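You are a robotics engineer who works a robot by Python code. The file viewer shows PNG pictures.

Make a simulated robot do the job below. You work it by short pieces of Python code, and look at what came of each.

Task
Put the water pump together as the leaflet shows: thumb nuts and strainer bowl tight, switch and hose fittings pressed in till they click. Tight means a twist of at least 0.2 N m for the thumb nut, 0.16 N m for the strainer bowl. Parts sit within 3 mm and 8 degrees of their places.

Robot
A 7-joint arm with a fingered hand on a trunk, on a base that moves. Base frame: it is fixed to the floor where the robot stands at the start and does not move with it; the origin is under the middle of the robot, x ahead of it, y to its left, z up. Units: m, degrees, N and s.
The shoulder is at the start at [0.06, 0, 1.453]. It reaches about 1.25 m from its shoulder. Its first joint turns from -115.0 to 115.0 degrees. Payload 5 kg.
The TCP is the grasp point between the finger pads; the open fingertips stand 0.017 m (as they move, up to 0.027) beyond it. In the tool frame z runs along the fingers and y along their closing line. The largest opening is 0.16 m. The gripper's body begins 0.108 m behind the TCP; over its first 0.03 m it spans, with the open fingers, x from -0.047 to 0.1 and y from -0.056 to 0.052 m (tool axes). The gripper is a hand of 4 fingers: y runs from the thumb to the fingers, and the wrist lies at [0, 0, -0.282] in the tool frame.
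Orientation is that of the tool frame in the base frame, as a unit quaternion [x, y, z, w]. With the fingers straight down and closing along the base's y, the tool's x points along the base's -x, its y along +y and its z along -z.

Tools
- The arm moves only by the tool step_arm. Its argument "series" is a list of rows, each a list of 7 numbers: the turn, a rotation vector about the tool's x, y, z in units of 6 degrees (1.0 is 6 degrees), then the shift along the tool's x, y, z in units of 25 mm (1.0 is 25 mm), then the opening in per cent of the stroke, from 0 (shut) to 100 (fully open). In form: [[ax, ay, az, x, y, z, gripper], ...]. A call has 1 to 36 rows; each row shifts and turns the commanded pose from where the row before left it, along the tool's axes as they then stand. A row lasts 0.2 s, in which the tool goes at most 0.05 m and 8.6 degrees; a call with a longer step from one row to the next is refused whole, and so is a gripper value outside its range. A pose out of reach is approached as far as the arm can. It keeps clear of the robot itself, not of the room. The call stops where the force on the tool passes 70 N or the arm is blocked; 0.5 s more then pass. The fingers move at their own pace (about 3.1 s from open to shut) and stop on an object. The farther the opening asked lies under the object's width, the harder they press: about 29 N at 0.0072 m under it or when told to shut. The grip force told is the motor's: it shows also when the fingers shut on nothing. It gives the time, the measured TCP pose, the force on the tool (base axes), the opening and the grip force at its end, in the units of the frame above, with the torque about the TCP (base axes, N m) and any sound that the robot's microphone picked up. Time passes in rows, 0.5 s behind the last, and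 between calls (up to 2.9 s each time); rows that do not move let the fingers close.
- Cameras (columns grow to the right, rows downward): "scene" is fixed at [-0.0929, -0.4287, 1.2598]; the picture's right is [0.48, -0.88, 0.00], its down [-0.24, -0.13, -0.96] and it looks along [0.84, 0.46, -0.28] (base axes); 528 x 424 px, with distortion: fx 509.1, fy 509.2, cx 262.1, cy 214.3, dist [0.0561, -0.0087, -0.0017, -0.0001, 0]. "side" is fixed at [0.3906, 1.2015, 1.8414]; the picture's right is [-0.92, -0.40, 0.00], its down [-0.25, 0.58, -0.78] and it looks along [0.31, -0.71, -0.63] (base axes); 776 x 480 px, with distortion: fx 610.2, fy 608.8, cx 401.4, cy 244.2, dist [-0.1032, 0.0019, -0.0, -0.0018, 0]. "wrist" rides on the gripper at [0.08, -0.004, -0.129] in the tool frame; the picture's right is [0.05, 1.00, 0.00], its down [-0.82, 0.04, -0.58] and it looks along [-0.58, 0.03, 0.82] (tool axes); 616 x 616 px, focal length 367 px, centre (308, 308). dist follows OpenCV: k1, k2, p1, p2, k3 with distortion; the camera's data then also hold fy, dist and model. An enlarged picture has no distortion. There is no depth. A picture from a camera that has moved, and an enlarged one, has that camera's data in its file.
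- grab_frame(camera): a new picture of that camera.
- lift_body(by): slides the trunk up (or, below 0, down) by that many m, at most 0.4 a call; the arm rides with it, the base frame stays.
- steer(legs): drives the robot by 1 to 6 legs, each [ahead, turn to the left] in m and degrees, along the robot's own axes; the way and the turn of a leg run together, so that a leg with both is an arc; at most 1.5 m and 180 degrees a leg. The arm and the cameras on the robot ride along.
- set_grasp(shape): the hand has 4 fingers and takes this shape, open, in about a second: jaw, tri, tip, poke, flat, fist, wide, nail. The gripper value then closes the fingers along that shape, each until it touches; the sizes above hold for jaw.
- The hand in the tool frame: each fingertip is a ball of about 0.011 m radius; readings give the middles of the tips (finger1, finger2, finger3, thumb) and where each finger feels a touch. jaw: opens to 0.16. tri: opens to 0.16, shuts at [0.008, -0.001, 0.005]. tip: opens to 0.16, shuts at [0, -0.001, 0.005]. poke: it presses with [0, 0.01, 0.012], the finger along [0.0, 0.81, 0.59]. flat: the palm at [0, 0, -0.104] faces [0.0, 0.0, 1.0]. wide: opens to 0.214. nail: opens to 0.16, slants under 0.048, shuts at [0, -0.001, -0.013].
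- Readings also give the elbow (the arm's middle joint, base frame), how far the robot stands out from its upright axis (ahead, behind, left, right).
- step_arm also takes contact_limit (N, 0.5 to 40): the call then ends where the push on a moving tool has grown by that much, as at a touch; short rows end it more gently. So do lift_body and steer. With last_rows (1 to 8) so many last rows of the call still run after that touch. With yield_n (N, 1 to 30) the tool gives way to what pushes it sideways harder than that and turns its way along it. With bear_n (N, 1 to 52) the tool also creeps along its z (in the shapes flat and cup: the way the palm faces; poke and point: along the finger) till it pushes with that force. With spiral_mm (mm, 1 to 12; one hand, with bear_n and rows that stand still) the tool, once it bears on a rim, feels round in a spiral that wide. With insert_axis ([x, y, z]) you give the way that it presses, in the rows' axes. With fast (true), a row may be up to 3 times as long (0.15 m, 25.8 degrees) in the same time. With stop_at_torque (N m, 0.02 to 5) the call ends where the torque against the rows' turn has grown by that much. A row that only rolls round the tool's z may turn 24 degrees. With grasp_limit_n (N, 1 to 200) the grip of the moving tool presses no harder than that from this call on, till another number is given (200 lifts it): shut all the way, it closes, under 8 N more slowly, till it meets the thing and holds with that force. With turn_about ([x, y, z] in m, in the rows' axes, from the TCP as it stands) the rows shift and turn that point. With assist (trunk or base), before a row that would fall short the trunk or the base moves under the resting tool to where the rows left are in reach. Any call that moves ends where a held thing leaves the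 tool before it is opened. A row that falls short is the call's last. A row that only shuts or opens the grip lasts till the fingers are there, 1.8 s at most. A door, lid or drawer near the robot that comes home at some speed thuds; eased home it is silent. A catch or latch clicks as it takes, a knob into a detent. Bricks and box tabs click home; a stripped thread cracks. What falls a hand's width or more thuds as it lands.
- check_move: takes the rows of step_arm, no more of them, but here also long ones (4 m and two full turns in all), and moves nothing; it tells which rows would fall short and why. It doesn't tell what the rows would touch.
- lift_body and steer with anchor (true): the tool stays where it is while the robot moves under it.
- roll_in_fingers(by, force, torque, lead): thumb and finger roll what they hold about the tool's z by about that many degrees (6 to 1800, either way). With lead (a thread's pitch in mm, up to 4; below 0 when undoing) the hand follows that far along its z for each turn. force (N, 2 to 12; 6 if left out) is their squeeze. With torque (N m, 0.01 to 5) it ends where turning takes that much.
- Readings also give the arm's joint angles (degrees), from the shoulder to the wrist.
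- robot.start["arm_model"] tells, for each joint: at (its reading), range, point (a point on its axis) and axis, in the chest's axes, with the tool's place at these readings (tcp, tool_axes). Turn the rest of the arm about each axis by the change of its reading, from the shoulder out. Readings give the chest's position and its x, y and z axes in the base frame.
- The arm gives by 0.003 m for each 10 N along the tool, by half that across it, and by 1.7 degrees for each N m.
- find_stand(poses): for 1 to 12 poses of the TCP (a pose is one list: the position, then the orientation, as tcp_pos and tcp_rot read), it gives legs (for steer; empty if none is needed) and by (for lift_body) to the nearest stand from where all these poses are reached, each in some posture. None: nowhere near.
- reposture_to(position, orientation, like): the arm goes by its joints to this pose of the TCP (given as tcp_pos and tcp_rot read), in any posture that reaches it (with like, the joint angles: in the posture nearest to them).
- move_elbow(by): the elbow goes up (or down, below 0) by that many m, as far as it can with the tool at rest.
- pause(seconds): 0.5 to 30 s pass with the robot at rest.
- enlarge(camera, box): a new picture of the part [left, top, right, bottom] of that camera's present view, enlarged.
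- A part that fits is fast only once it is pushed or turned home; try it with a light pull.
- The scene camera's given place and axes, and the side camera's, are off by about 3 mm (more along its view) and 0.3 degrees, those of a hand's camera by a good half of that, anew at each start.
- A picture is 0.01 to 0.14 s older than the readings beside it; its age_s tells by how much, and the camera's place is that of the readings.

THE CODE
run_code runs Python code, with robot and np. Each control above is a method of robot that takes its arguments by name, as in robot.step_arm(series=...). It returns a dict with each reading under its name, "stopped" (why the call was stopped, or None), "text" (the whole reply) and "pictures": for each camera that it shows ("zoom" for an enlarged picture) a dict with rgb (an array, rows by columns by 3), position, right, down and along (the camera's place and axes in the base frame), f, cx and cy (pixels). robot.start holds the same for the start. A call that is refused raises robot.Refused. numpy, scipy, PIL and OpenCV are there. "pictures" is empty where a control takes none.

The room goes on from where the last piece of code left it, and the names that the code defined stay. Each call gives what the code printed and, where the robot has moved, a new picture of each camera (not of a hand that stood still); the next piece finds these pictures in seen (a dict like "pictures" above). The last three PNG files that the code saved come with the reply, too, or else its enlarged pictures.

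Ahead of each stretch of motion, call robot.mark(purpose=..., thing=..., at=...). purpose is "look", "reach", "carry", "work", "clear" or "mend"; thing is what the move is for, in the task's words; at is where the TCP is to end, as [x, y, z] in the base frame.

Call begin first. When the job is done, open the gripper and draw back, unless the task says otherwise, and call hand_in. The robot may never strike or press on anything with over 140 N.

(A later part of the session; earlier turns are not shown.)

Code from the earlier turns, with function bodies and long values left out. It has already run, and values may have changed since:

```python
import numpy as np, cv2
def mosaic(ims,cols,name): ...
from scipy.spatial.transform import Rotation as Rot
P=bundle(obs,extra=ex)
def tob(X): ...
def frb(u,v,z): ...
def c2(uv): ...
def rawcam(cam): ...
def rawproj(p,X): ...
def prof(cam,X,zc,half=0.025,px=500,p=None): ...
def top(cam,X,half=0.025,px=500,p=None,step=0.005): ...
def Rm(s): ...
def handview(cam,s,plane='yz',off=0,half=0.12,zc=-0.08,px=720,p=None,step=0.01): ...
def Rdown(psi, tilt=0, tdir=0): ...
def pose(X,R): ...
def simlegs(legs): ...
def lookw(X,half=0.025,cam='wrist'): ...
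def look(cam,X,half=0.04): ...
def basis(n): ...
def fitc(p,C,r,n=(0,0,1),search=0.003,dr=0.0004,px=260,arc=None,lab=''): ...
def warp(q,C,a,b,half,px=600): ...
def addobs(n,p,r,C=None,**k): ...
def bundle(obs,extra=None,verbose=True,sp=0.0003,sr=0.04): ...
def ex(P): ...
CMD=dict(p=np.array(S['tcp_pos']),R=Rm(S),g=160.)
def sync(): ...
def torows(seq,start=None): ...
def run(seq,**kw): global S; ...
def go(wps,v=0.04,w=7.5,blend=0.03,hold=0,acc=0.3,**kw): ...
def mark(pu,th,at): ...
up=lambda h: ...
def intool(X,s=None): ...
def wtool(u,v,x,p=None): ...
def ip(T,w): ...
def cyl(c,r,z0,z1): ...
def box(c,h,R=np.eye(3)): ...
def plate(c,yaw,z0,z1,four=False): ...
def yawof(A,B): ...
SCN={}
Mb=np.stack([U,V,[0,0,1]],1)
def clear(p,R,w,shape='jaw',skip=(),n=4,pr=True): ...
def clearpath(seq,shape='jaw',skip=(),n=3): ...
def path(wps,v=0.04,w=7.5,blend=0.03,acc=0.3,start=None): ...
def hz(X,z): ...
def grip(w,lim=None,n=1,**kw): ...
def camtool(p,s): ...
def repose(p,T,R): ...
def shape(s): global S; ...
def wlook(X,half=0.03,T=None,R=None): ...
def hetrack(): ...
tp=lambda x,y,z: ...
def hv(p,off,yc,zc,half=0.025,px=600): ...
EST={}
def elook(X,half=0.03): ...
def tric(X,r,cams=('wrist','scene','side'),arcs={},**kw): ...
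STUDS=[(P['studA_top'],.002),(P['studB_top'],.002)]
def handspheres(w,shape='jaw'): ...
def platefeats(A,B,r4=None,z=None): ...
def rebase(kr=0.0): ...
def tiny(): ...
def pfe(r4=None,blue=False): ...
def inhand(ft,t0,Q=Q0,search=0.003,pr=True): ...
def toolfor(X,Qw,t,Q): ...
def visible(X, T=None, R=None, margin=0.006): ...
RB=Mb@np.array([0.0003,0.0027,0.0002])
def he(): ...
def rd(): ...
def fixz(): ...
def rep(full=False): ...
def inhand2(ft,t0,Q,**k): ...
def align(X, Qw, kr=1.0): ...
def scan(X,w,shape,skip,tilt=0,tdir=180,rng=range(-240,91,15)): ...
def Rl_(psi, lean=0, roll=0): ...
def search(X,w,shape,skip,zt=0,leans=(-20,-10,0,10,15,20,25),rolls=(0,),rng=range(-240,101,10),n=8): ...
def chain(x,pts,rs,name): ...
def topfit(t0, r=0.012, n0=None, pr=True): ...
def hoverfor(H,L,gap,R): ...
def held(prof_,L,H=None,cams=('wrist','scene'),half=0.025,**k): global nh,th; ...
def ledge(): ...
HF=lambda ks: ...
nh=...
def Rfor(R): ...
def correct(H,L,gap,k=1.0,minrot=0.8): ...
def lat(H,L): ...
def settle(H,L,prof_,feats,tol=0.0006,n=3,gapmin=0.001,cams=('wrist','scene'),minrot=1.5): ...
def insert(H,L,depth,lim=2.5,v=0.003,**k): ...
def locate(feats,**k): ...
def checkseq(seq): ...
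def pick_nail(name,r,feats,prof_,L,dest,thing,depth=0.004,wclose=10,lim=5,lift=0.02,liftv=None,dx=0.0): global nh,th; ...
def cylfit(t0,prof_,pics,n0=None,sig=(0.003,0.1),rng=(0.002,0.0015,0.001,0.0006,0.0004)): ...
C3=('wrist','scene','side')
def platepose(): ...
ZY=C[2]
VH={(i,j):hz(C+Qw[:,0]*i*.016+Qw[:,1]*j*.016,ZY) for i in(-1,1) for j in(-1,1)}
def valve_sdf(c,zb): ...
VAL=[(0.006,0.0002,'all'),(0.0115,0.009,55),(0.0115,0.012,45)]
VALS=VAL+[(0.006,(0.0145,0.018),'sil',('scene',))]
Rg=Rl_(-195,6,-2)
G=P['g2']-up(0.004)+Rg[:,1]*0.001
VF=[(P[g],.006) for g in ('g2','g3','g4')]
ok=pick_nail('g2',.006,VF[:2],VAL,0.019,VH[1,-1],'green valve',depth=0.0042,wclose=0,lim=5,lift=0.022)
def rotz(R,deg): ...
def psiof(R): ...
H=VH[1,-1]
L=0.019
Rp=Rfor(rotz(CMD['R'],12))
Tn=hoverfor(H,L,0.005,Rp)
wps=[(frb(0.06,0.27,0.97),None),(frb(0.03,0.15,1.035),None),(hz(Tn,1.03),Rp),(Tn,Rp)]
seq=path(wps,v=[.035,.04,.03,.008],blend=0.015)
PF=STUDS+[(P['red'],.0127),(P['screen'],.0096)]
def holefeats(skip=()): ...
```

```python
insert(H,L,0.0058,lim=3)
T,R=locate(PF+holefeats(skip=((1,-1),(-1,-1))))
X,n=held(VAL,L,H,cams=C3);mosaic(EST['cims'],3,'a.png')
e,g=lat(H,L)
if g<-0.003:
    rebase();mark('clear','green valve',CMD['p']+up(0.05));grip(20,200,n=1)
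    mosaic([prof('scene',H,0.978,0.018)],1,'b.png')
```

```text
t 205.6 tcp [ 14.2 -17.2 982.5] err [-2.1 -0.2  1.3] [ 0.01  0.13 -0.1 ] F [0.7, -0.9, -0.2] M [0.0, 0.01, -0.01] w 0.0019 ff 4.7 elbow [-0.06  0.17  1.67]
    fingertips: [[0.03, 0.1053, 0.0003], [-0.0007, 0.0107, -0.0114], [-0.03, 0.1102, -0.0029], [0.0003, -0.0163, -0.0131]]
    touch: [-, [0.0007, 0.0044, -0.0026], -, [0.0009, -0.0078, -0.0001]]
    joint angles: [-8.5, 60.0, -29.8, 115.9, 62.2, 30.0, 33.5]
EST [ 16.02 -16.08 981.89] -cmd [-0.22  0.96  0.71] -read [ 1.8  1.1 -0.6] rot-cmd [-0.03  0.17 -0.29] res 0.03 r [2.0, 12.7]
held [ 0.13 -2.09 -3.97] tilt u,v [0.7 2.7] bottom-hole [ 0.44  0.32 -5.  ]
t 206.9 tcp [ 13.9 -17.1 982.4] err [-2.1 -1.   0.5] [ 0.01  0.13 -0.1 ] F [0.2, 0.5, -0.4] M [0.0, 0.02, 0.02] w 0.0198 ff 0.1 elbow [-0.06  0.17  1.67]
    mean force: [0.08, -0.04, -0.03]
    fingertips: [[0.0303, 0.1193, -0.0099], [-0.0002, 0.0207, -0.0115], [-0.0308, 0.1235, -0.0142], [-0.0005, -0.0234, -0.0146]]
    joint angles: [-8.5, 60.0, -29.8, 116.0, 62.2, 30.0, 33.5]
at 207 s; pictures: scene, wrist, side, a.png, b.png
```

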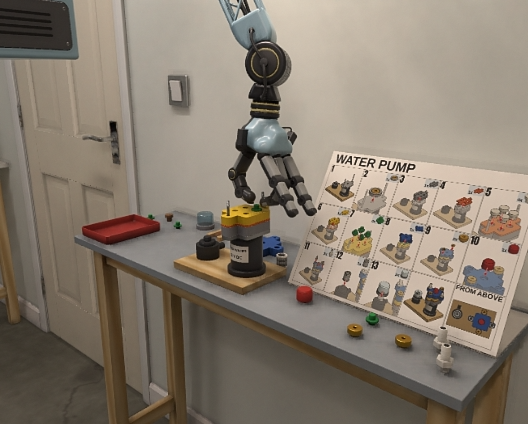

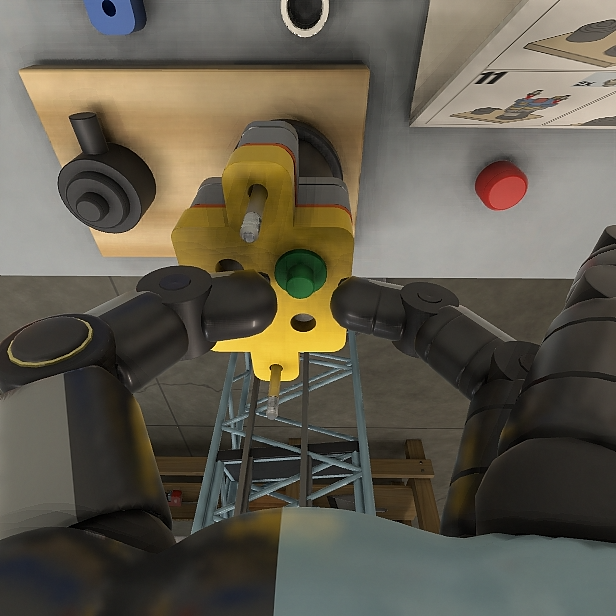

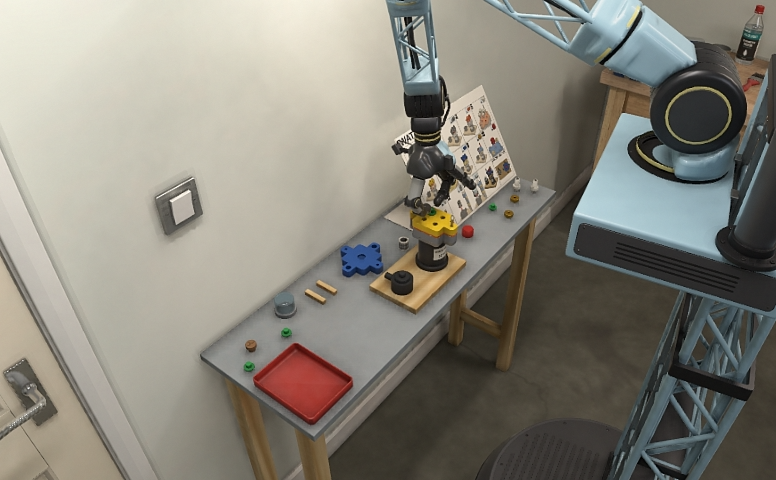

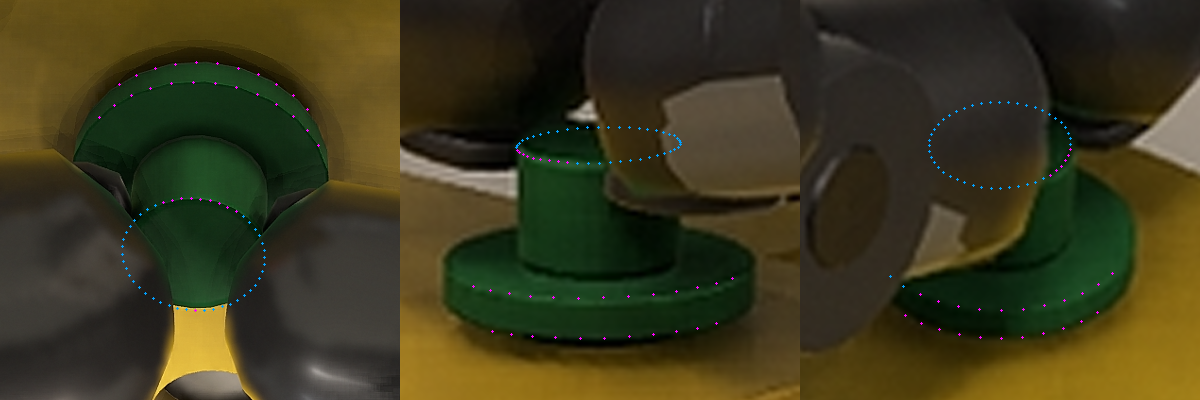

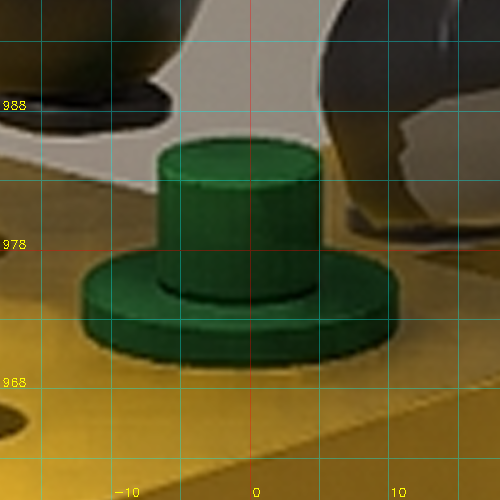

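```python
SCN['v1-1']=valve_sdf(tob(VH[1,-1]),ZY-0.007)
def to_valve(g,Rg,mids,v=[.022,.04,.04,.012],dry=False):
    G=P[g]-up(0.004)+Rg[:,1]*0.001
    wps=[(hz(CMD['p'],1.03),None,None)]+mids+[(G+up(0.05),Rg),(G+up(0.016),Rg)]
    seq=path(wps,v=v,blend=0.015);c=clearpath(seq[2:],'nail',skip=(g,),n=4);print(len(seq),c,clear(G,Rg,20,'nail',skip=(g,)))
    if dry or c[0][0]<1.0: return None
    mark('reach','green valve',G);run(seq);return True
Rg=Rl_(-215,3,-2)
if to_valve('g3',Rg,[(frb(0.04,0.15,1.035),None)]):
    VF=[(P[g],.006) for g in ('g3','g4')]
    T,R=locate(VF);ims=list(EST['ims'])
    fs=[f for f in VF if visible(f[0],CMD['p']-up(0.016))] or VF[:1]
    ok=pick_nail('g3',.006,fs,VAL,0.019,VH[1,1],'green valve',depth=0.0042,wclose=0,lim=5,lift=0.022)
    print(ok);mosaic(ims+[cv2.resize(EST['cims'][0],(260,260))],3,'a.png')
```

```text
19 [(14.6, 'studB', 'sq2', 3), (16.2, 'wall', 'cam', 14), (21.5, 'table', 'sq2', 16), (24.6, 'blocks', 'sq2', 16)] [(5.5, 'table', 'sq2'), (16.2, 'wall', 'cam'), (17.0, 'brown', 'th_1'), (18.6, 'blocks', 'sq2')]
t 211.2 tcp [120.5 390.5 851.7] err [-2.7 -0.5  0.6] [0.19 0.31 0.03] F [1.0, -0.1, -0.7] M [0.0, -0.04, -0.02] w 0.02 ff 0.0 elbow [-0.16  0.42  1.48]
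    fingertips: [[0.0303, 0.1193, -0.0099], [-0.0002, 0.0207, -0.0115], [-0.0308, 0.1235, -0.0142], [-0.0005, -0.0234, -0.0146]]
    joint angles: [-41.0, 82.8, -35.1, 79.7, 63.7, 42.9, 112.9]
EST [122.29 390.06 850.92] -cmd [-0.92 -0.87 -0.14] -read [ 1.8 -0.4 -0.8] rot-cmd [0.13 0.3  0.05] res 0.0 r [6.0]
t 212.4 tcp [121.4 390.5 834.5] err [-1.8 -0.5 -0.4] [0.19 0.31 0.03] F [0.8, -0.2, -0.8] M [0.01, -0.01, 0.02] w 0.02 ff 0.0 elbow [-0.16  0.42  1.46]
    fingertips: [[0.0303, 0.1193, -0.0099], [-0.0002, 0.0207, -0.0115], [-0.0308, 0.1235, -0.0142], [-0.0005, -0.0234, -0.0146]]
    joint angles: [-40.4, 84.4, -34.5, 78.0, 63.7, 42.5, 113.3]
EST [123.08 390.31 834.04] -cmd [-0.13 -0.62 -0.83] -read [ 1.7 -0.2 -0.5] rot-cmd [0.18 0.31 0.  ] res 0.0 r [6.0]
  off [0.3  0.55 0.83]
t 214.3 tcp [121.5 390.3 834.9] err [-1.6 -0.   0.9] [0.19 0.31 0.03] F [-0.5, 0.8, -0.1] M [-0.02, 0.04, -0.01] w 0.0037 ff 4.8 elbow [-0.16  0.42  1.46]
    mean force: [0.07, -0.15, 0.14]
    fingertips: [[0.0295, 0.1112, -0.0036], [0.0001, 0.011, -0.0122], [-0.0305, 0.1063, -0.0021], [-0.0006, -0.0172, -0.0136]]
    touch: [-, [0.0006, 0.004, -0.0033], -, [-0.0006, -0.0077, -0.0017]]
    joint angles: [-40.4, 84.3, -34.5, 78.0, 63.8, 42.4, 113.2]
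t 215.6 tcp [122.8 391.2 858. ] err [-0.2  0.9  2. ] [0.19 0.31 0.03] F [0.4, -0.3, -0.6] M [-0.01, 0.0, 0.01] w 0.0036 ff 5.9 elbow [-0.17  0.42  1.48]
    fingertips: [[0.0296, 0.1, 0.0026], [0.0001, 0.011, -0.0122], [-0.0302, 0.0996, 0.0018], [-0.0006, -0.0172, -0.0136]]
    touch: [-, [0.001, 0.0035, -0.0022], -, [-0.0012, -0.0075, -0.002]]
    joint angles: [-41.2, 82.3, -35.6, 80.0, 63.8, 43.5, 112.8]
held [-1.41 -1.64 -4.02] tilt u,v [-0.1  0.9]
True
at 216 s; pictures: scene, wrist, side, a.png
```

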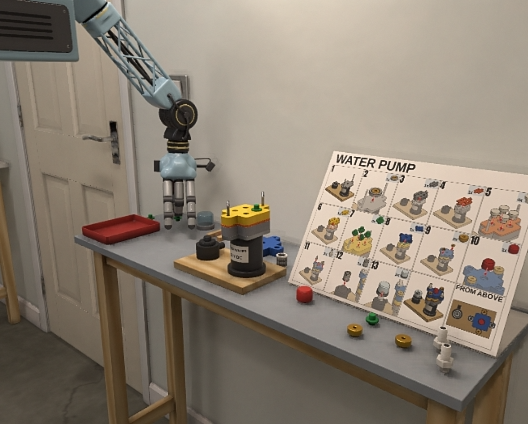

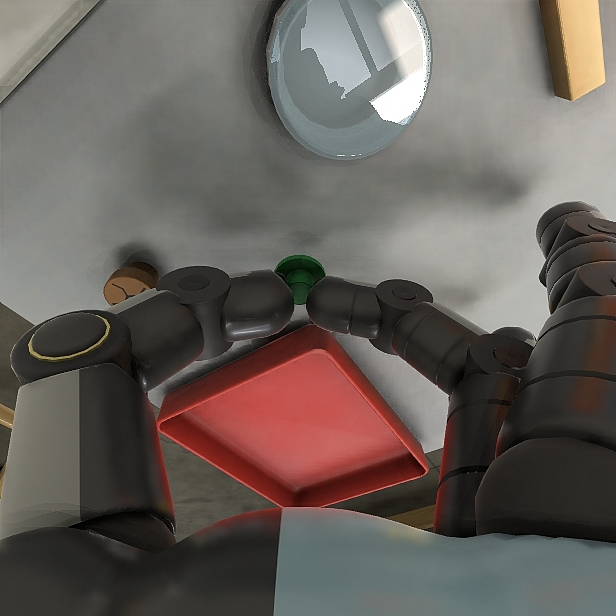

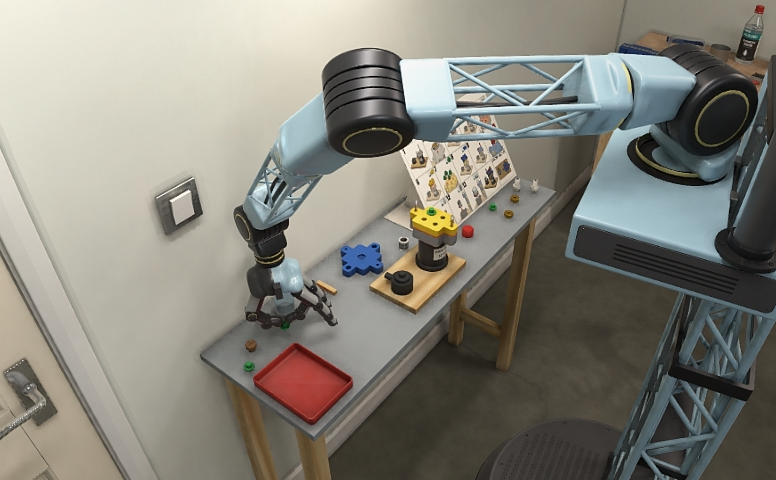

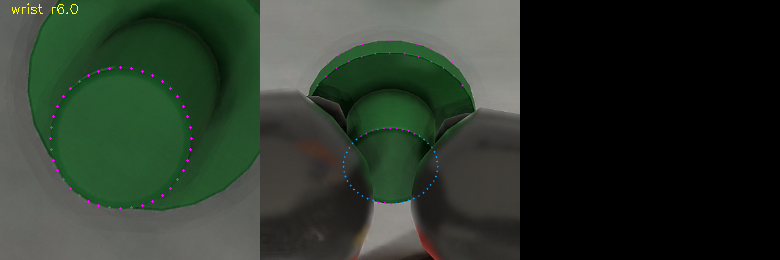

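```python
del SCN['g3']
def place_valve(k,psi,mids,depth,v=[.035,.04,.03,.008]):
    H=VH[k];L=0.019
    Rp=Rfor(rotz(CMD['R'],psi-((psiof(CMD['R'])-psi+180)%360-180+psi)));Tn=hoverfor(H,L,0.004,Rp)
    wps=mids+[(hz(Tn,1.03),Rp),(Tn,Rp)]
    seq=path(wps,v=v,blend=0.015);c=clearpath(seq,'nail',n=4);print(len(seq),c,clear(Tn-up(0.004+depth),Rp,10,'nail'))
    assert c[0][0]>3
    run(seq)
    return fin_valve(k,depth)
def vfeats(k): return PF+[(VH[q],.0065) for q in VH if q!=k and 'v%d%d'%q not in SCN and q[1]!=k[1]]
def fin_valve(k,depth):
    H=VH[k];L=0.019;ims=[]
    locate(vfeats(k));held(VALS,L,H,cams=C3);ims+=EST['cims']
    e,g=lat(H,L);tilt=np.degrees(np.arccos((EST['R']@nh)[2]))
    if e>0.0016 or tilt>4:
        Tn,Rn=correct(H,L,0.0015,minrot=3);go([(Tn,Rn)],v=0.003,w=2.5)
        locate(vfeats(k));held(VALS,L,H,cams=C3);e,g=lat(H,L)
        if e>0.0013: mosaic(ims+EST['cims'],3,'a.png');return False
    insert(H,L,depth,lim=3)
    locate(vfeats(k));held(VAL,L,H,cams=C3);ims+=EST['cims'];mosaic(ims,3,'a.png')
    e,g=lat(H,L)
    if g<-0.0028 and e<0.0012:
        rebase();mark('clear','green valve',CMD['p']+up(0.05));grip(18,200,n=1)
        SCN['v%d%d'%k]=valve_sdf(tob(H),ZY-0.007)
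        mosaic([prof('scene',H,0.978,0.02),prof('side',H,0.978,0.02)],2,'b.png');return True
    return False
print(place_valve((1,1),-175,[(frb(0.085,0.30,0.97),None),(frb(0.03,0.17,1.035),None)],0.0048))
```

```text
21 [(12.3, 'v1-1', 'f2_2', 20), (17.4, 'wall', 'cam', 0), (18.7, 'studB', 'f2_2', 20), (20.2, 'stack', 'th_2', 20)] [(2.7, 'v1-1', 'f2_2'), (11.3, 'stack', 'th_2'), (19.0, 'studB', 'f2_2'), (48.7, 'leaflet', 'sq2')]
t 220.2 tcp [ 17.1  15.1 992.8] err [-0. -0.  2.] [-0.05  0.41  0.03] F [0.2, -0.4, -1.0] M [0.01, -0.01, 0.01] w 0.0034 ff 5.1 elbow [-0.08  0.19  1.69]
    fingertips: [[0.0296, 0.1, 0.0026], [0.0001, 0.011, -0.0122], [-0.0302, 0.0996, 0.0018], [-0.0006, -0.0172, -0.0136]]
    touch: [-, [0.0003, 0.0039, -0.0013], -, [-0.0005, -0.0067, -0.0016]]
    joint angles: [-11.9, 57.6, -28.3, 118.5, 63.8, 25.1, 27.6]
EST [ 19.09  15.4  992.29] -cmd [1.94 0.3  1.49] -read [ 2.   0.3 -0.5] rot-cmd [ 0.05  0.58 -0.18] res 0.07 r [2.0, 12.7, 9.5]
held [-0.84 -1.85 -4.9 ] tilt u,v [0.8 0.5] bottom-hole [2.34 0.41 6.33]
  move [-2.34 -0.41 -4.83] [0. 0. 0.]
t 220.8 tcp [ 14.   15.3 989. ] err [-2.8  0.3  1.5] [0.08 0.32 0.03] F [0.1, 0.0, 0.4] M [-0.06, -0.04, 0.01] w 0.0034 ff 4.8 elbow [-0.08  0.19  1.68]
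    fingertips: [[0.0296, 0.1, 0.0026], [0.0001, 0.011, -0.0122], [-0.0302, 0.0996, 0.0018], [-0.0006, -0.0172, -0.0136]]
    touch: [-, [0.0005, 0.0039, -0.0016], -, [-0.0006, -0.0081, -0.0021]]
    joint angles: [-11.4, 57.8, -27.5, 118.7, 64.4, 24.3, 26.8]
EST [ 16.22  16.34 987.65] -cmd [ 2.23  1.01 -1.35] -read [ 2.2  1.  -1.4] rot-cmd [ 0.13  0.56 -0.11] res 0.08 r [2.0, 12.8, 9.6]
held [-0.91 -1.82 -4.68] tilt u,v [0.8 0.6] bottom-hole [-0.62  1.28  1.49]
False
at 221 s; pictures: scene, wrist, side, a.png
```

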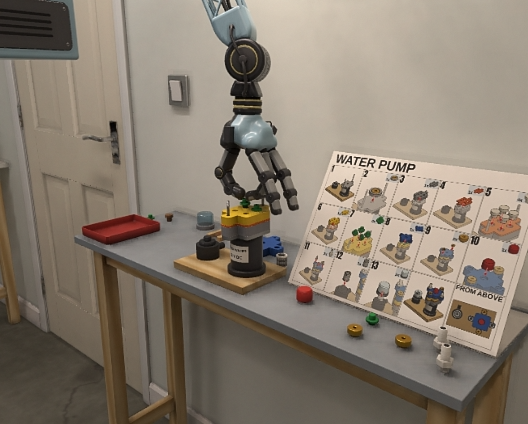

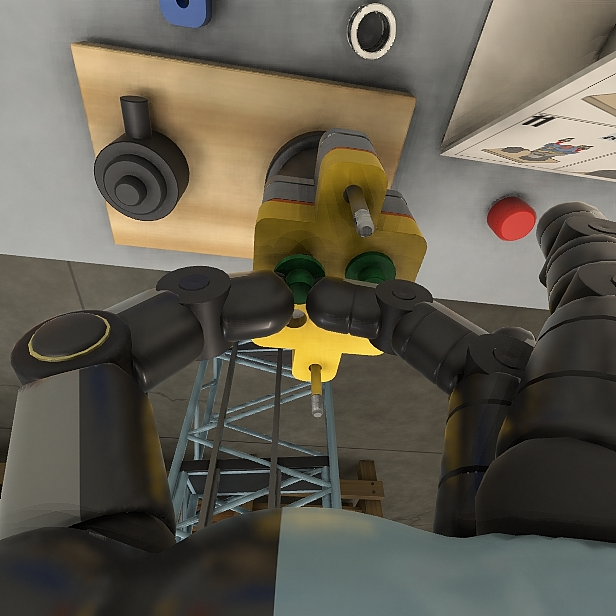

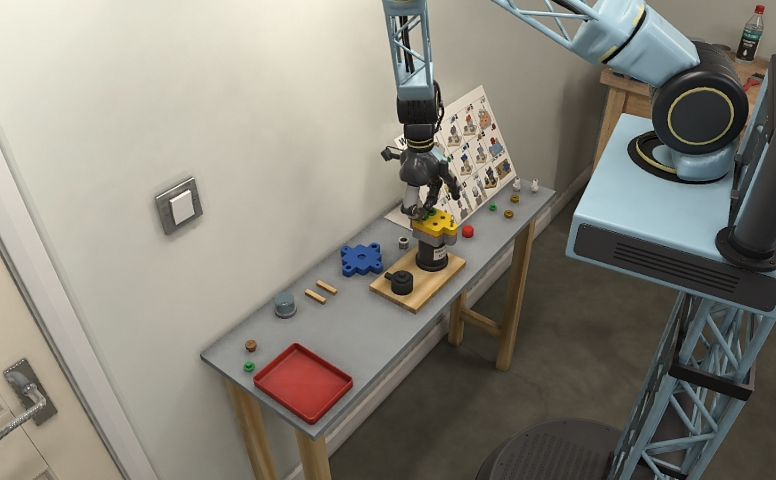

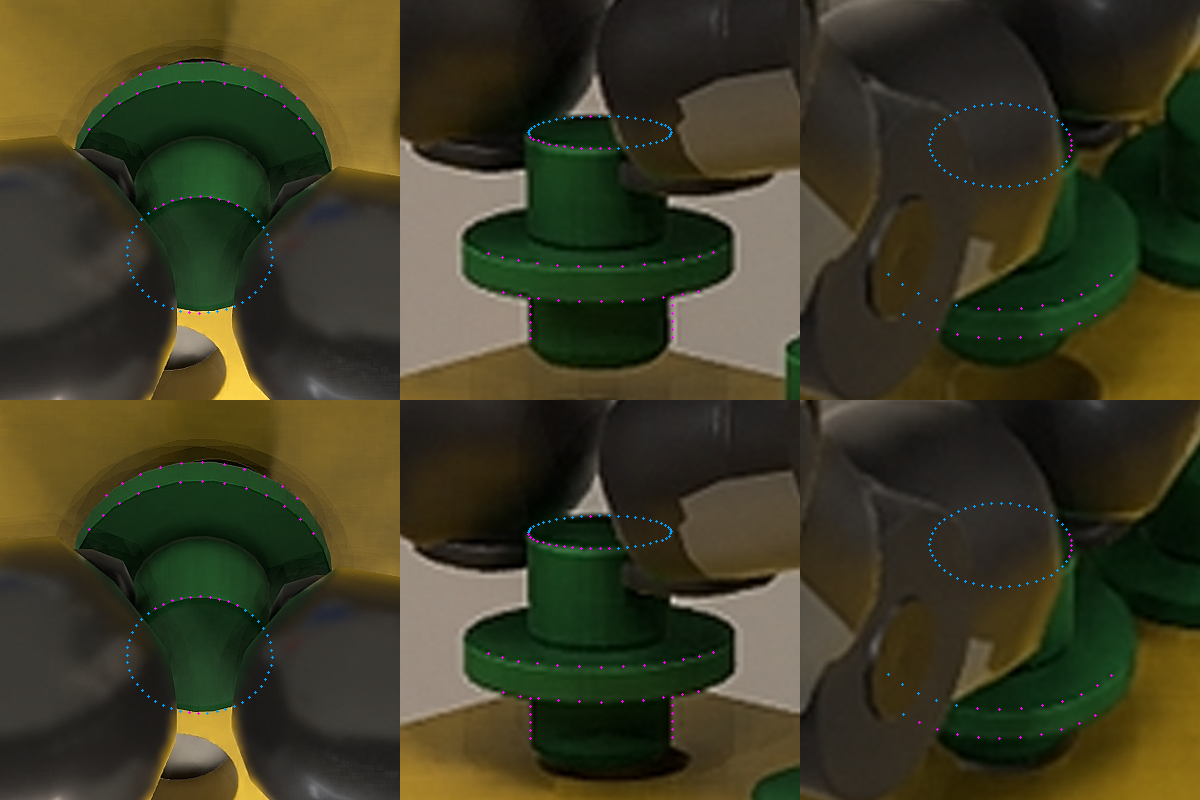

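```python
def end_valve(k,depth):
    H=VH[k];L=0.019
    insert(H,L,depth,lim=3)
    locate(vfeats(k));held(VAL,L,H,cams=C3);mosaic(EST['cims'],3,'a.png')
    e,g=lat(H,L)
    if g<-0.0028 and e<0.0012:
        rebase();mark('clear','green valve',CMD['p']+up(0.05));grip(18,200,n=1)
        SCN['v%d%d'%k]=valve_sdf(tob(H),ZY-0.007)
        mosaic([prof('scene',H,0.978,0.02),prof('side',H,0.978,0.02)],2,'b.png');return True
    return False
print(end_valve((1,1),0.005))
```

```text
t 221.8 tcp [ 16.1  13.8 981.4] err [-0.5 -1.7  0.2] [ 0.08  0.31 -0.09] F [1.0, 0.7, 0.4] M [0.01, 0.02, 0.01] w 0.0034 ff 5.4 elbow [-0.08  0.19  1.68]
    fingertips: [[0.0296, 0.1, 0.0026], [0.0001, 0.011, -0.0122], [-0.0302, 0.0996, 0.0018], [-0.0006, -0.0172, -0.0136]]
    touch: [-, [0.0009, 0.0041, -0.0022], -, [-0.0013, -0.0079, -0.0019]]
    joint angles: [-10.7, 58.5, -26.9, 118.2, 64.9, 23.8, 26.3]
EST [ 17.15  14.33 980.55] -cmd [ 0.5  -1.11 -0.6 ] -read [ 1.   0.5 -0.8] rot-cmd [ 0.1   0.55 -0.15] res 0.06 r [2.0, 12.7, 9.6]
held [-1.   -1.67 -4.56] tilt u,v [ 0.4 -0.4] bottom-hole [ 0.35 -0.56 -5.72]
t 223.3 tcp [ 16.1  13.8 981.5] err [-1.  -0.5  0.9] [-0.05  0.41 -0.09] F [-0.2, 0.1, 0.5] M [-0.02, 0.02, 0.0] w 0.0179 ff 0.1 elbow [-0.08  0.19  1.68]
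    mean force: [0.05, 0.42, 0.35]
    fingertips: [[0.03, 0.1232, -0.0136], [0.0002, 0.0187, -0.0118], [-0.0289, 0.1242, -0.0137], [-0.0001, -0.022, -0.0147]]
    touch: [-, [-0.0017, 0.0241, -0.003], -, -]
    joint angles: [-10.7, 58.5, -26.9, 118.2, 64.9, 23.8, 26.3]
True
at 223 s; pictures: scene, wrist, side, a.png, b.png
```

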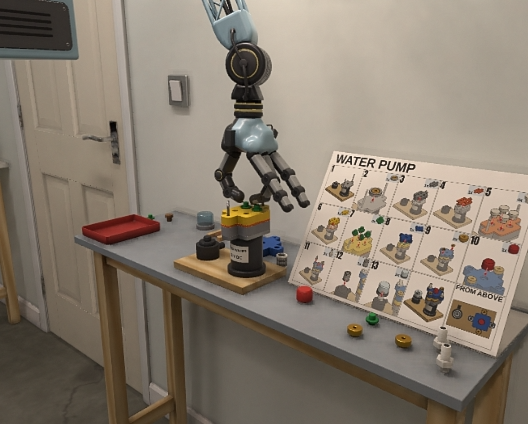

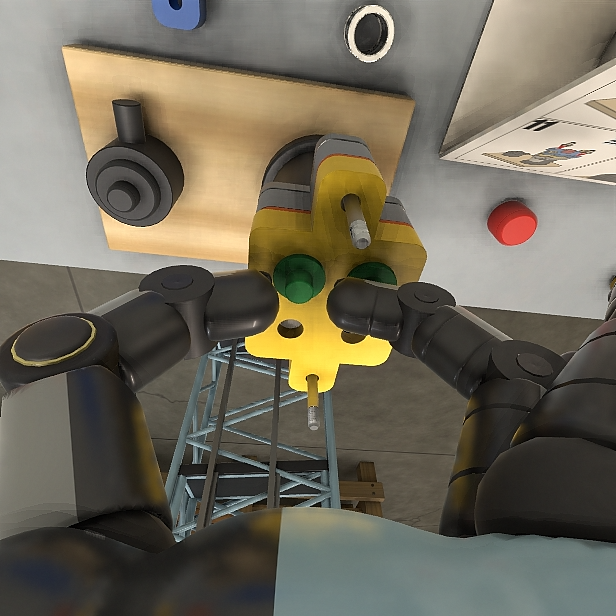

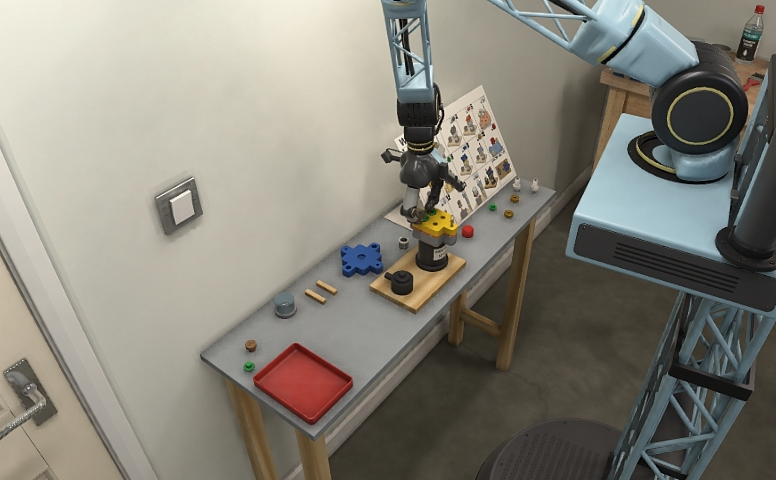

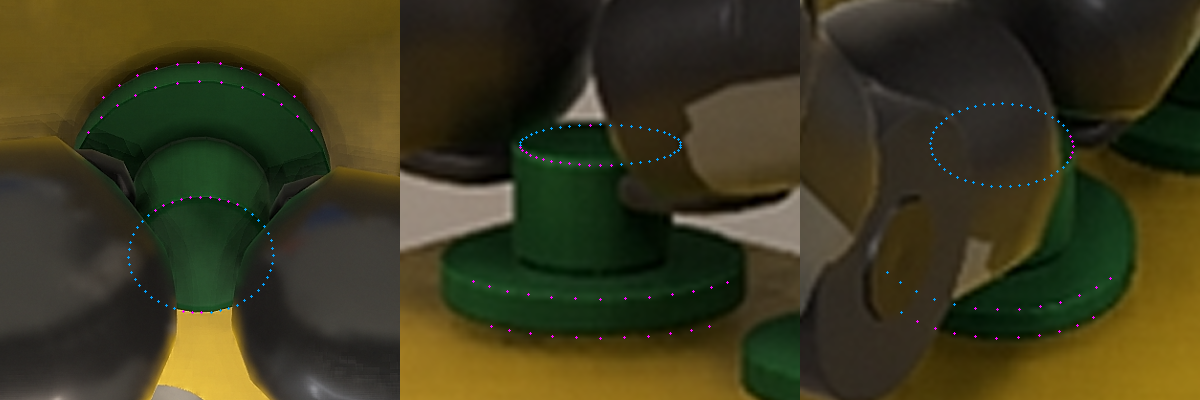

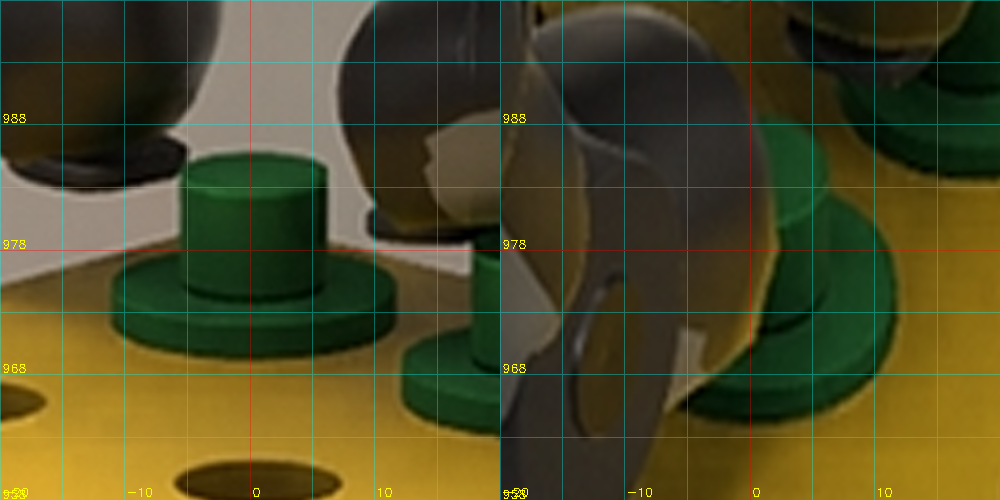

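```python
Rg=Rl_(-170,1,-2)
G=P['g4']-up(0.004)
checkseq([(G,Rg,20)])
mids=[(frb(0.035,0.17,1.035),None),(frb(0.10,0.47,0.93),Rg)]
if to_valve('g4',Rg,mids,v=[.022,.04,.04,.03,.012]):
    VF=[(P['g4'],.006)]
    T,R=locate(VF);ims=list(EST['ims'])
    mosaic(ims,1,'a.png')
```

```text
every row is in reach
21 [(17.0, 'tray', 'sq2', 18), (18.7, 'wall', 'cam', 16), (20.2, 'studB', 'sq2', 2), (22.4, 'bowl', 'f1_2', 18)] [(6.6, 'table', 'sq2'), (13.1, 'brown', 'f2_2'), (14.4, 'tray', 'sq2'), (18.7, 'wall', 'cam')]
t 227.9 tcp [113.4 509.7 852. ] err [-3.3  0.5  0.9] [-0.04  0.31  0.04] F [0.4, 0.1, 0.5] M [0.03, 0.0, 0.0] w 0.018 ff 0.1 elbow [-0.2   0.46  1.46]
    fingertips: [[0.0298, 0.1246, -0.0147], [-0.0001, 0.0201, -0.0113], [-0.0289, 0.1242, -0.0137], [-0.0001, -0.022, -0.0147]]
    joint angles: [-46.8, 85.8, -34.7, 68.4, 54.1, 44.0, 87.4]
EST [115.06 509.1  851.21] -cmd [ 1.64 -0.6  -0.79] -read [ 1.6 -0.6 -0.8] rot-cmd [-0.04  0.41  0.03] res 0.01 r [6.0]
at 228 s; pictures: scene, wrist, side, a.png
```

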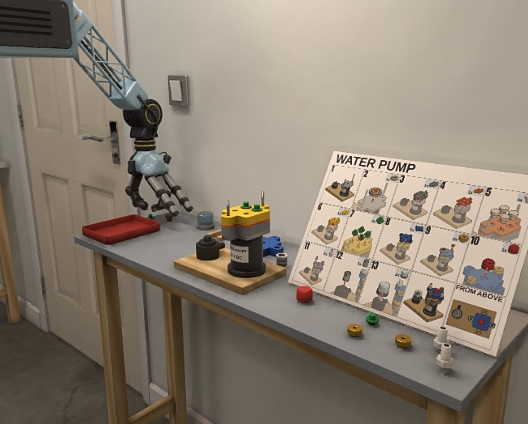

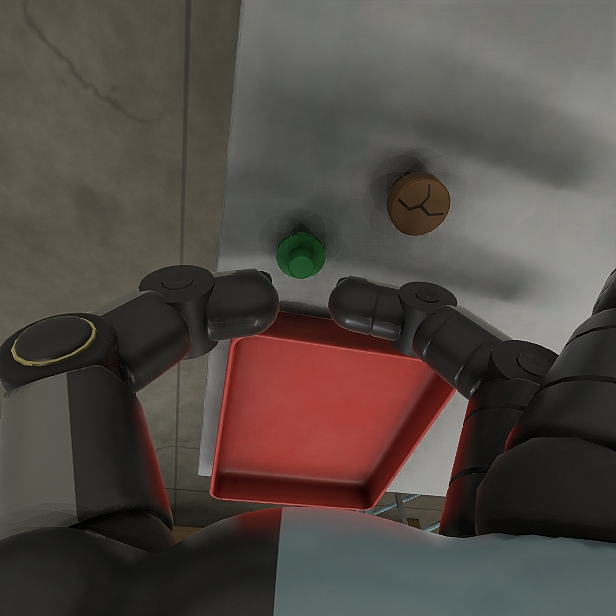

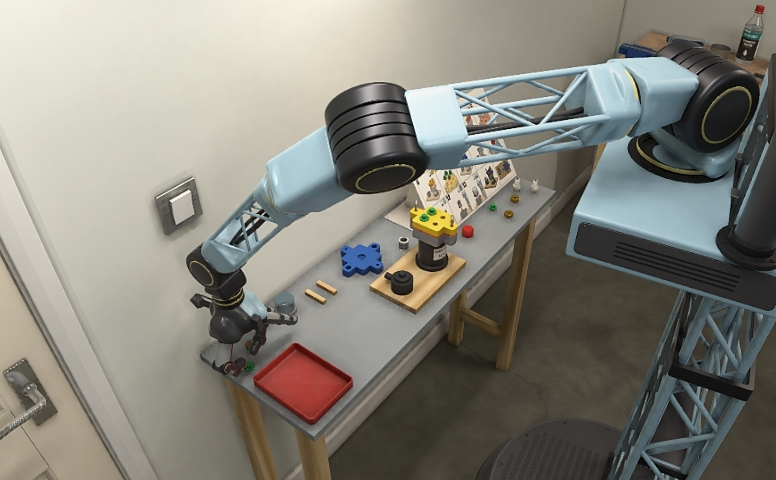

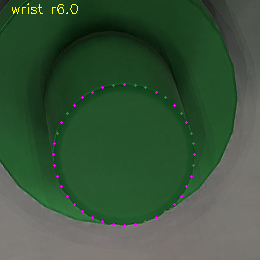

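```python
ok=pick_nail('g4',.006,VF,VAL,0.019,VH[-1,1],'green valve',depth=0.0042,wclose=0,lim=5,lift=0.03)
print(ok)
if ok:
    del SCN['g4']
    print(place_valve((-1,1),-180,[(frb(0.085,0.43,0.95),None),(frb(0.0,0.18,1.035),None)],0.0056))
```

```text
t 229.2 tcp [113.8 509.3 835.9] err [-2.9  0.1  1. ] [-0.04  0.31  0.04] F [0.8, 0.0, -0.3] M [-0.03, 0.01, -0.02] w 0.018 ff 0.0 elbow [-0.2   0.45  1.44]
    fingertips: [[0.0298, 0.1246, -0.0147], [-0.0001, 0.0201, -0.0113], [-0.0289, 0.1242, -0.0137], [-0.0001, -0.022, -0.0147]]
    joint angles: [-46.3, 87.4, -34.4, 66.7, 54.1, 43.6, 87.9]
EST [115.95 508.95 835.01] -cmd [-0.81 -0.24  0.14] -read [ 2.1 -0.3 -0.9] rot-cmd [-0.01  0.37  0.01] res 0.0 r [6.0]
  off [-0.85  0.1  -0.12]
t 230.9 tcp [116.4 508.1 835.7] err [ 0.4 -0.9  0.7] [0.07 0.34 0.04] F [0.8, 0.3, -0.3] M [-0.01, 0.03, 0.03] w 0.0022 ff 5.1 elbow [-0.2   0.45  1.44]
    mean force: [0.07, 0.05, 0.6]
    fingertips: [[0.0297, 0.1121, -0.0042], [0.0003, 0.0109, -0.0104], [-0.0302, 0.1088, -0.0022], [-0.0004, -0.0164, -0.0138]]
    touch: [-, [-0.0013, 0.0041, -0.002], -, [0.0016, -0.0083, -0.0017]]
    joint angles: [-46.3, 87.4, -34.4, 66.7, 54.0, 43.6, 87.9]
t 232.3 tcp [116.4 508.4 865.7] err [ 0.5 -0.6  0.7] [0.07 0.34 0.04] F [0.2, 0.4, 0.0] M [0.03, 0.0, 0.0] w 0.002 ff 4.6 elbow [-0.21  0.45  1.47]
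    fingertips: [[0.0295, 0.107, -0.0011], [0.0003, 0.0109, -0.0104], [-0.03, 0.1037, 0.001], [-0.0004, -0.0164, -0.0138]]
    touch: [-, [-0.0014, 0.0045, -0.0019], -, [0.0021, -0.0079, -0.0013]]
    joint angles: [-46.8, 84.4, -34.6, 69.4, 53.3, 44.1, 87.4]
held [-0.43 -1.7  -3.54] tilt u,v [-0.7  0. ]
True
23 [(20.6, 'wall', 'cam', 0), (20.7, 'stack', 'th_2', 22), (21.9, 'v11', 'th_2', 22), (23.0, 'studA', 'f2_2', 22)] [(10.9, 'stack', 'th_2'), (18.4, 'v1-1', 'f2_2'), (18.7, 'v11', 'th_2'), (23.3, 'studA', 'f2_2')]
t 237.4 tcp [-16.1  14.3 992.3] err [-0.3 -0.4  0.9] [-0.09  0.11 -0.28] F [0.5, -0.5, -0.8] M [-0.03, -0.01, 0.02] w 0.0019 ff 5.2 elbow [-0.08  0.16  1.71]
    fingertips: [[0.0295, 0.107, -0.0011], [0.0003, 0.0109, -0.0104], [-0.03, 0.1037, 0.001], [-0.0004, -0.0164, -0.0138]]
    touch: [-, [0.0007, 0.0037, -0.0021], -, [0.0014, -0.0078, -0.0012]]
    joint angles: [-7.8, 54.7, -22.5, 124.2, 72.0, 17.3, 22.6]
EST [-13.58  15.87 991.55] -cmd [2.25 1.18 0.18] -read [ 2.5  1.6 -0.8] rot-cmd [-0.01  0.49 -0.35] res 0.13 r [2.0, 2.0, 12.8, 6.5]
held [ 0.29 -1.79 -4.38] tilt u,v [1.5 0.8] bottom-hole [2.55 1.04 5.  ]
  move [-2.55 -1.04 -3.5 ] [0. 0. 0.]
t 238.3 tcp [-17.8  13.3 989.3] err [-1.7 -1.6  1.3] [-0.1   0.23 -0.17] F [0.0, -0.1, 0.1] M [0.04, 0.0, 0.01] w 0.0019 ff 5.0 elbow [-0.08  0.16  1.71]
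    fingertips: [[0.0295, 0.107, -0.0011], [0.0003, 0.0109, -0.0104], [-0.03, 0.1037, 0.001], [-0.0004, -0.0164, -0.0138]]
    touch: [-, [0.0, 0.0034, -0.0022], -, [0.002, -0.0077, -0.0002]]
    joint angles: [-6.9, 54.9, -21.7, 124.3, 72.8, 16.5, 21.4]
EST [-16.26  14.56 988.47] -cmd [-0.13 -0.27  0.43] -read [ 1.6  1.3 -0.8] rot-cmd [ 0.    0.45 -0.39] res 0.11 r [2.0, 2.0, 12.8, 6.5]
held [ 0.24 -1.87 -4.3 ] tilt u,v [1.8 0.7] bottom-hole [-0.29 -0.16  1.85]
t 239.4 tcp [-18.8  13.4 982. ] err [-2.7 -1.2  1. ] [ 0.    0.35 -0.17] F [0.0, 0.4, 0.2] M [0.02, -0.03, -0.02] w 0.0019 ff 4.4 elbow [-0.08  0.15  1.7 ]
    fingertips: [[0.0295, 0.107, -0.0011], [0.0003, 0.0109, -0.0104], [-0.03, 0.1037, 0.001], [-0.0004, -0.0164, -0.0138]]
    touch: [-, [-0.0004, 0.0045, -0.0018], -, [0.0015, -0.0077, -0.0012]]
    joint angles: [-6.0, 55.5, -20.6, 124.0, 73.7, 15.7, 20.4]
EST [-15.33  15.66 987.35] -cmd [3.45 2.23 5.35] -read [3.4 2.2 5.4] rot-cmd [ 0.69  0.53 -0.22] res 2.42 r [1.9, 2.0, 12.8, 6.5]
Traceback (most recent call last):
  File "code123", line 5, in <module>
    print(place_valve((-1,1),-180,[(frb(0.085,0.43,0.95),None),(frb(0.0,0.18,1.035),None)],0.0056))
          ~~~~~~~~~~~^^^^^^^^^^^^^^^^^^^^^^^^^^^^^^^^^^^^^^^^^^^^^^^^^^^^^^^^^^^^^^^^^^^^^^^^^^^^^
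  File "code120", line 9, in place_valve
    return fin_valve(k,depth)
  File "code120", line 20, in fin_valve
    locate(vfeats(k));held(VAL,L,H,cams=C3);ims+=EST['cims'];mosaic(ims,3,'a.png')
    ~~~~~~^^^^^^^^^^^
  File "code79", line 13, in locate
    assert np.linalg.norm(T-T0)<0.0045 and np.degrees(Rot.from_matrix(R@Rm(S).T).magnitude())<0.6,'estimate far from the readings'
           ^^^^^^^^^^^^^^^^^^^^^^^^^^^^^^^^^^^^^^^^^^^^^^^^^^^^^^^^^^^^^^^^^^^^^^^^^^^^^^^^^^^^^^
AssertionError: estimate far from the readings
at 239 s; pictures: scene, wrist, side, 1244_zoom.png, 1245_zoom.png, 1246_zoom.png
```

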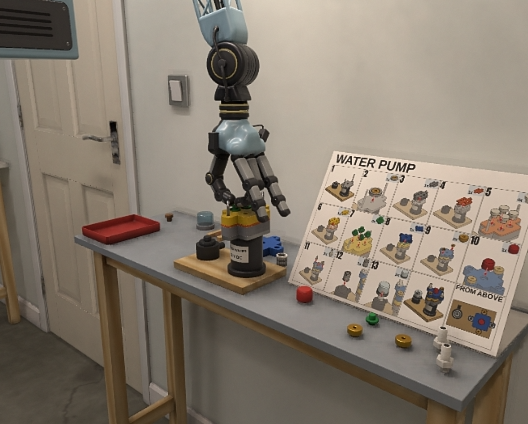

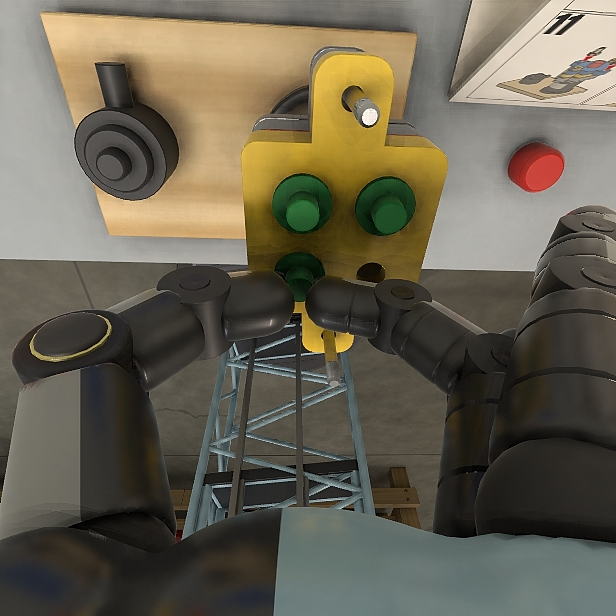

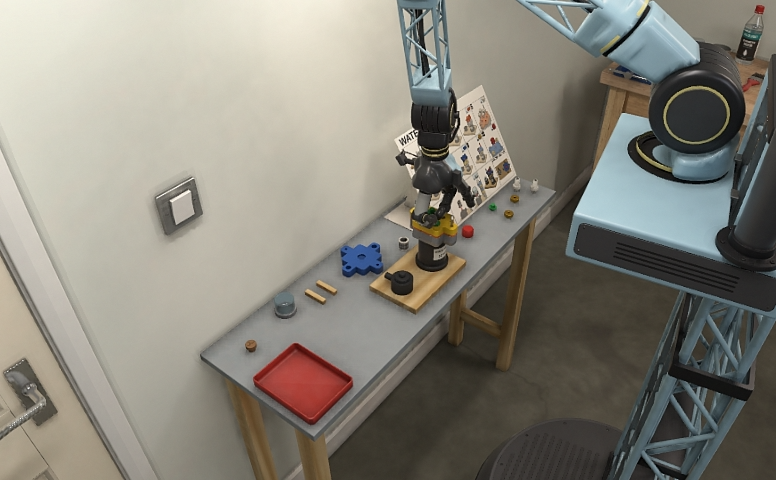

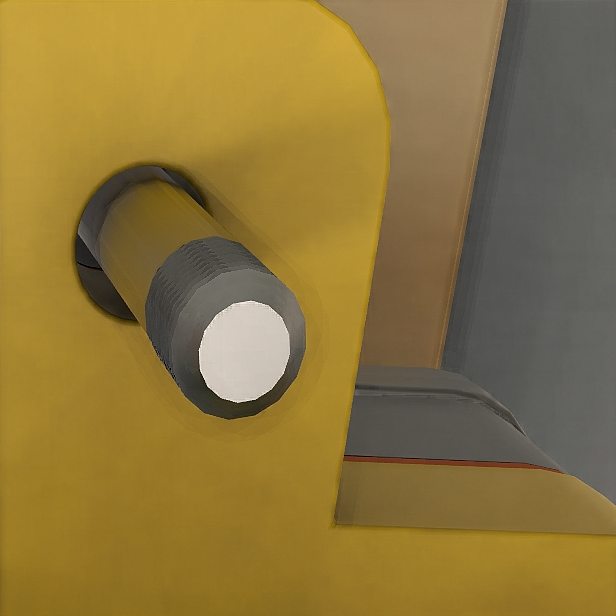

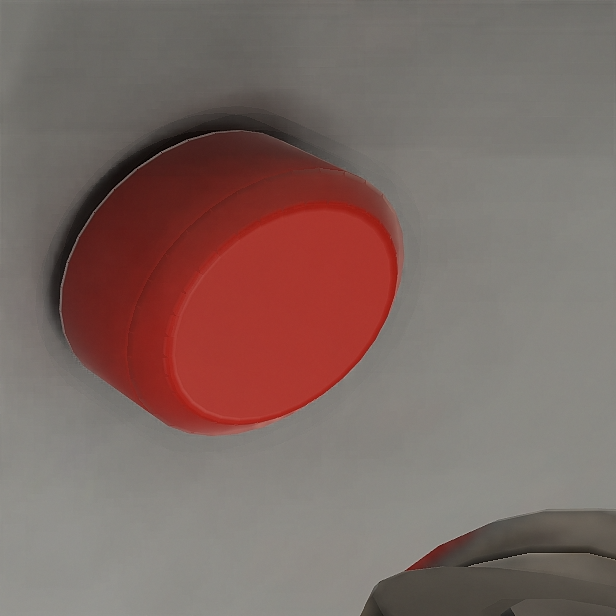

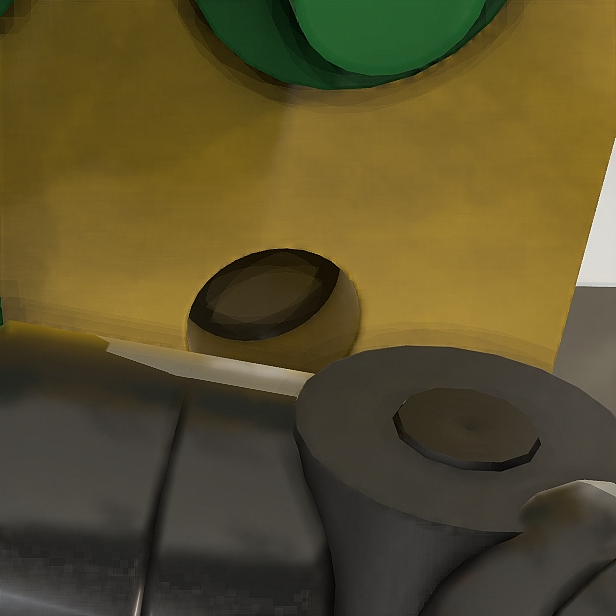

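```python
RB=RB-Mb@np.array([0.0018,0.0008,-0.0008])
PF=[STUDS[1],(P['red'],.0127),(P['screen'],.0096)]
def vfeats(k): return PF
k=(-1,1);H=VH[k]
locate(PF);held(VAL,L,H,cams=C3);mosaic(EST['cims'],3,'a.png')
e,g=lat(H,L)
if g<-0.0028 and e<0.0012:
    rebase();mark('clear','green valve',CMD['p']+up(0.05));grip(20,200,n=1)
    SCN['v%d%d'%k]=valve_sdf(tob(H),ZY-0.007)
    mosaic([prof('scene',H,0.978,0.02),prof('side',H,0.978,0.02)],2,'b.png')
```

```text
EST [-16.28  14.6  981.14] -cmd [-0.23 -0.07  0.11] -read [ 0.7  0.4 -0.1] rot-cmd [-0.    0.38 -0.39] res 0.02 r [2.0, 12.7]
held [ 0.13 -1.69 -4.  ] tilt u,v [0.6 0.8] bottom-hole [-0.03 -0.34 -5.79]
t 241.1 tcp [-16.9  14.3 981.2] err [-0.6 -0.3  0.1] [-0.    0.35 -0.41] F [-0.6, 0.1, 0.3] M [-0.03, -0.01, 0.02] w 0.0196 ff 0.0 elbow [-0.08  0.15  1.7 ]
    mean force: [-0.05, 0.06, 0.03]
    fingertips: [[0.0301, 0.1214, -0.011], [0.0003, 0.0207, -0.0107], [-0.0301, 0.1243, -0.0145], [0.0005, -0.0226, -0.0141]]
    joint angles: [-6.0, 55.5, -20.6, 124.0, 73.8, 15.7, 20.3]
at 241 s; pictures: scene, wrist, side, a.png, b.png
```

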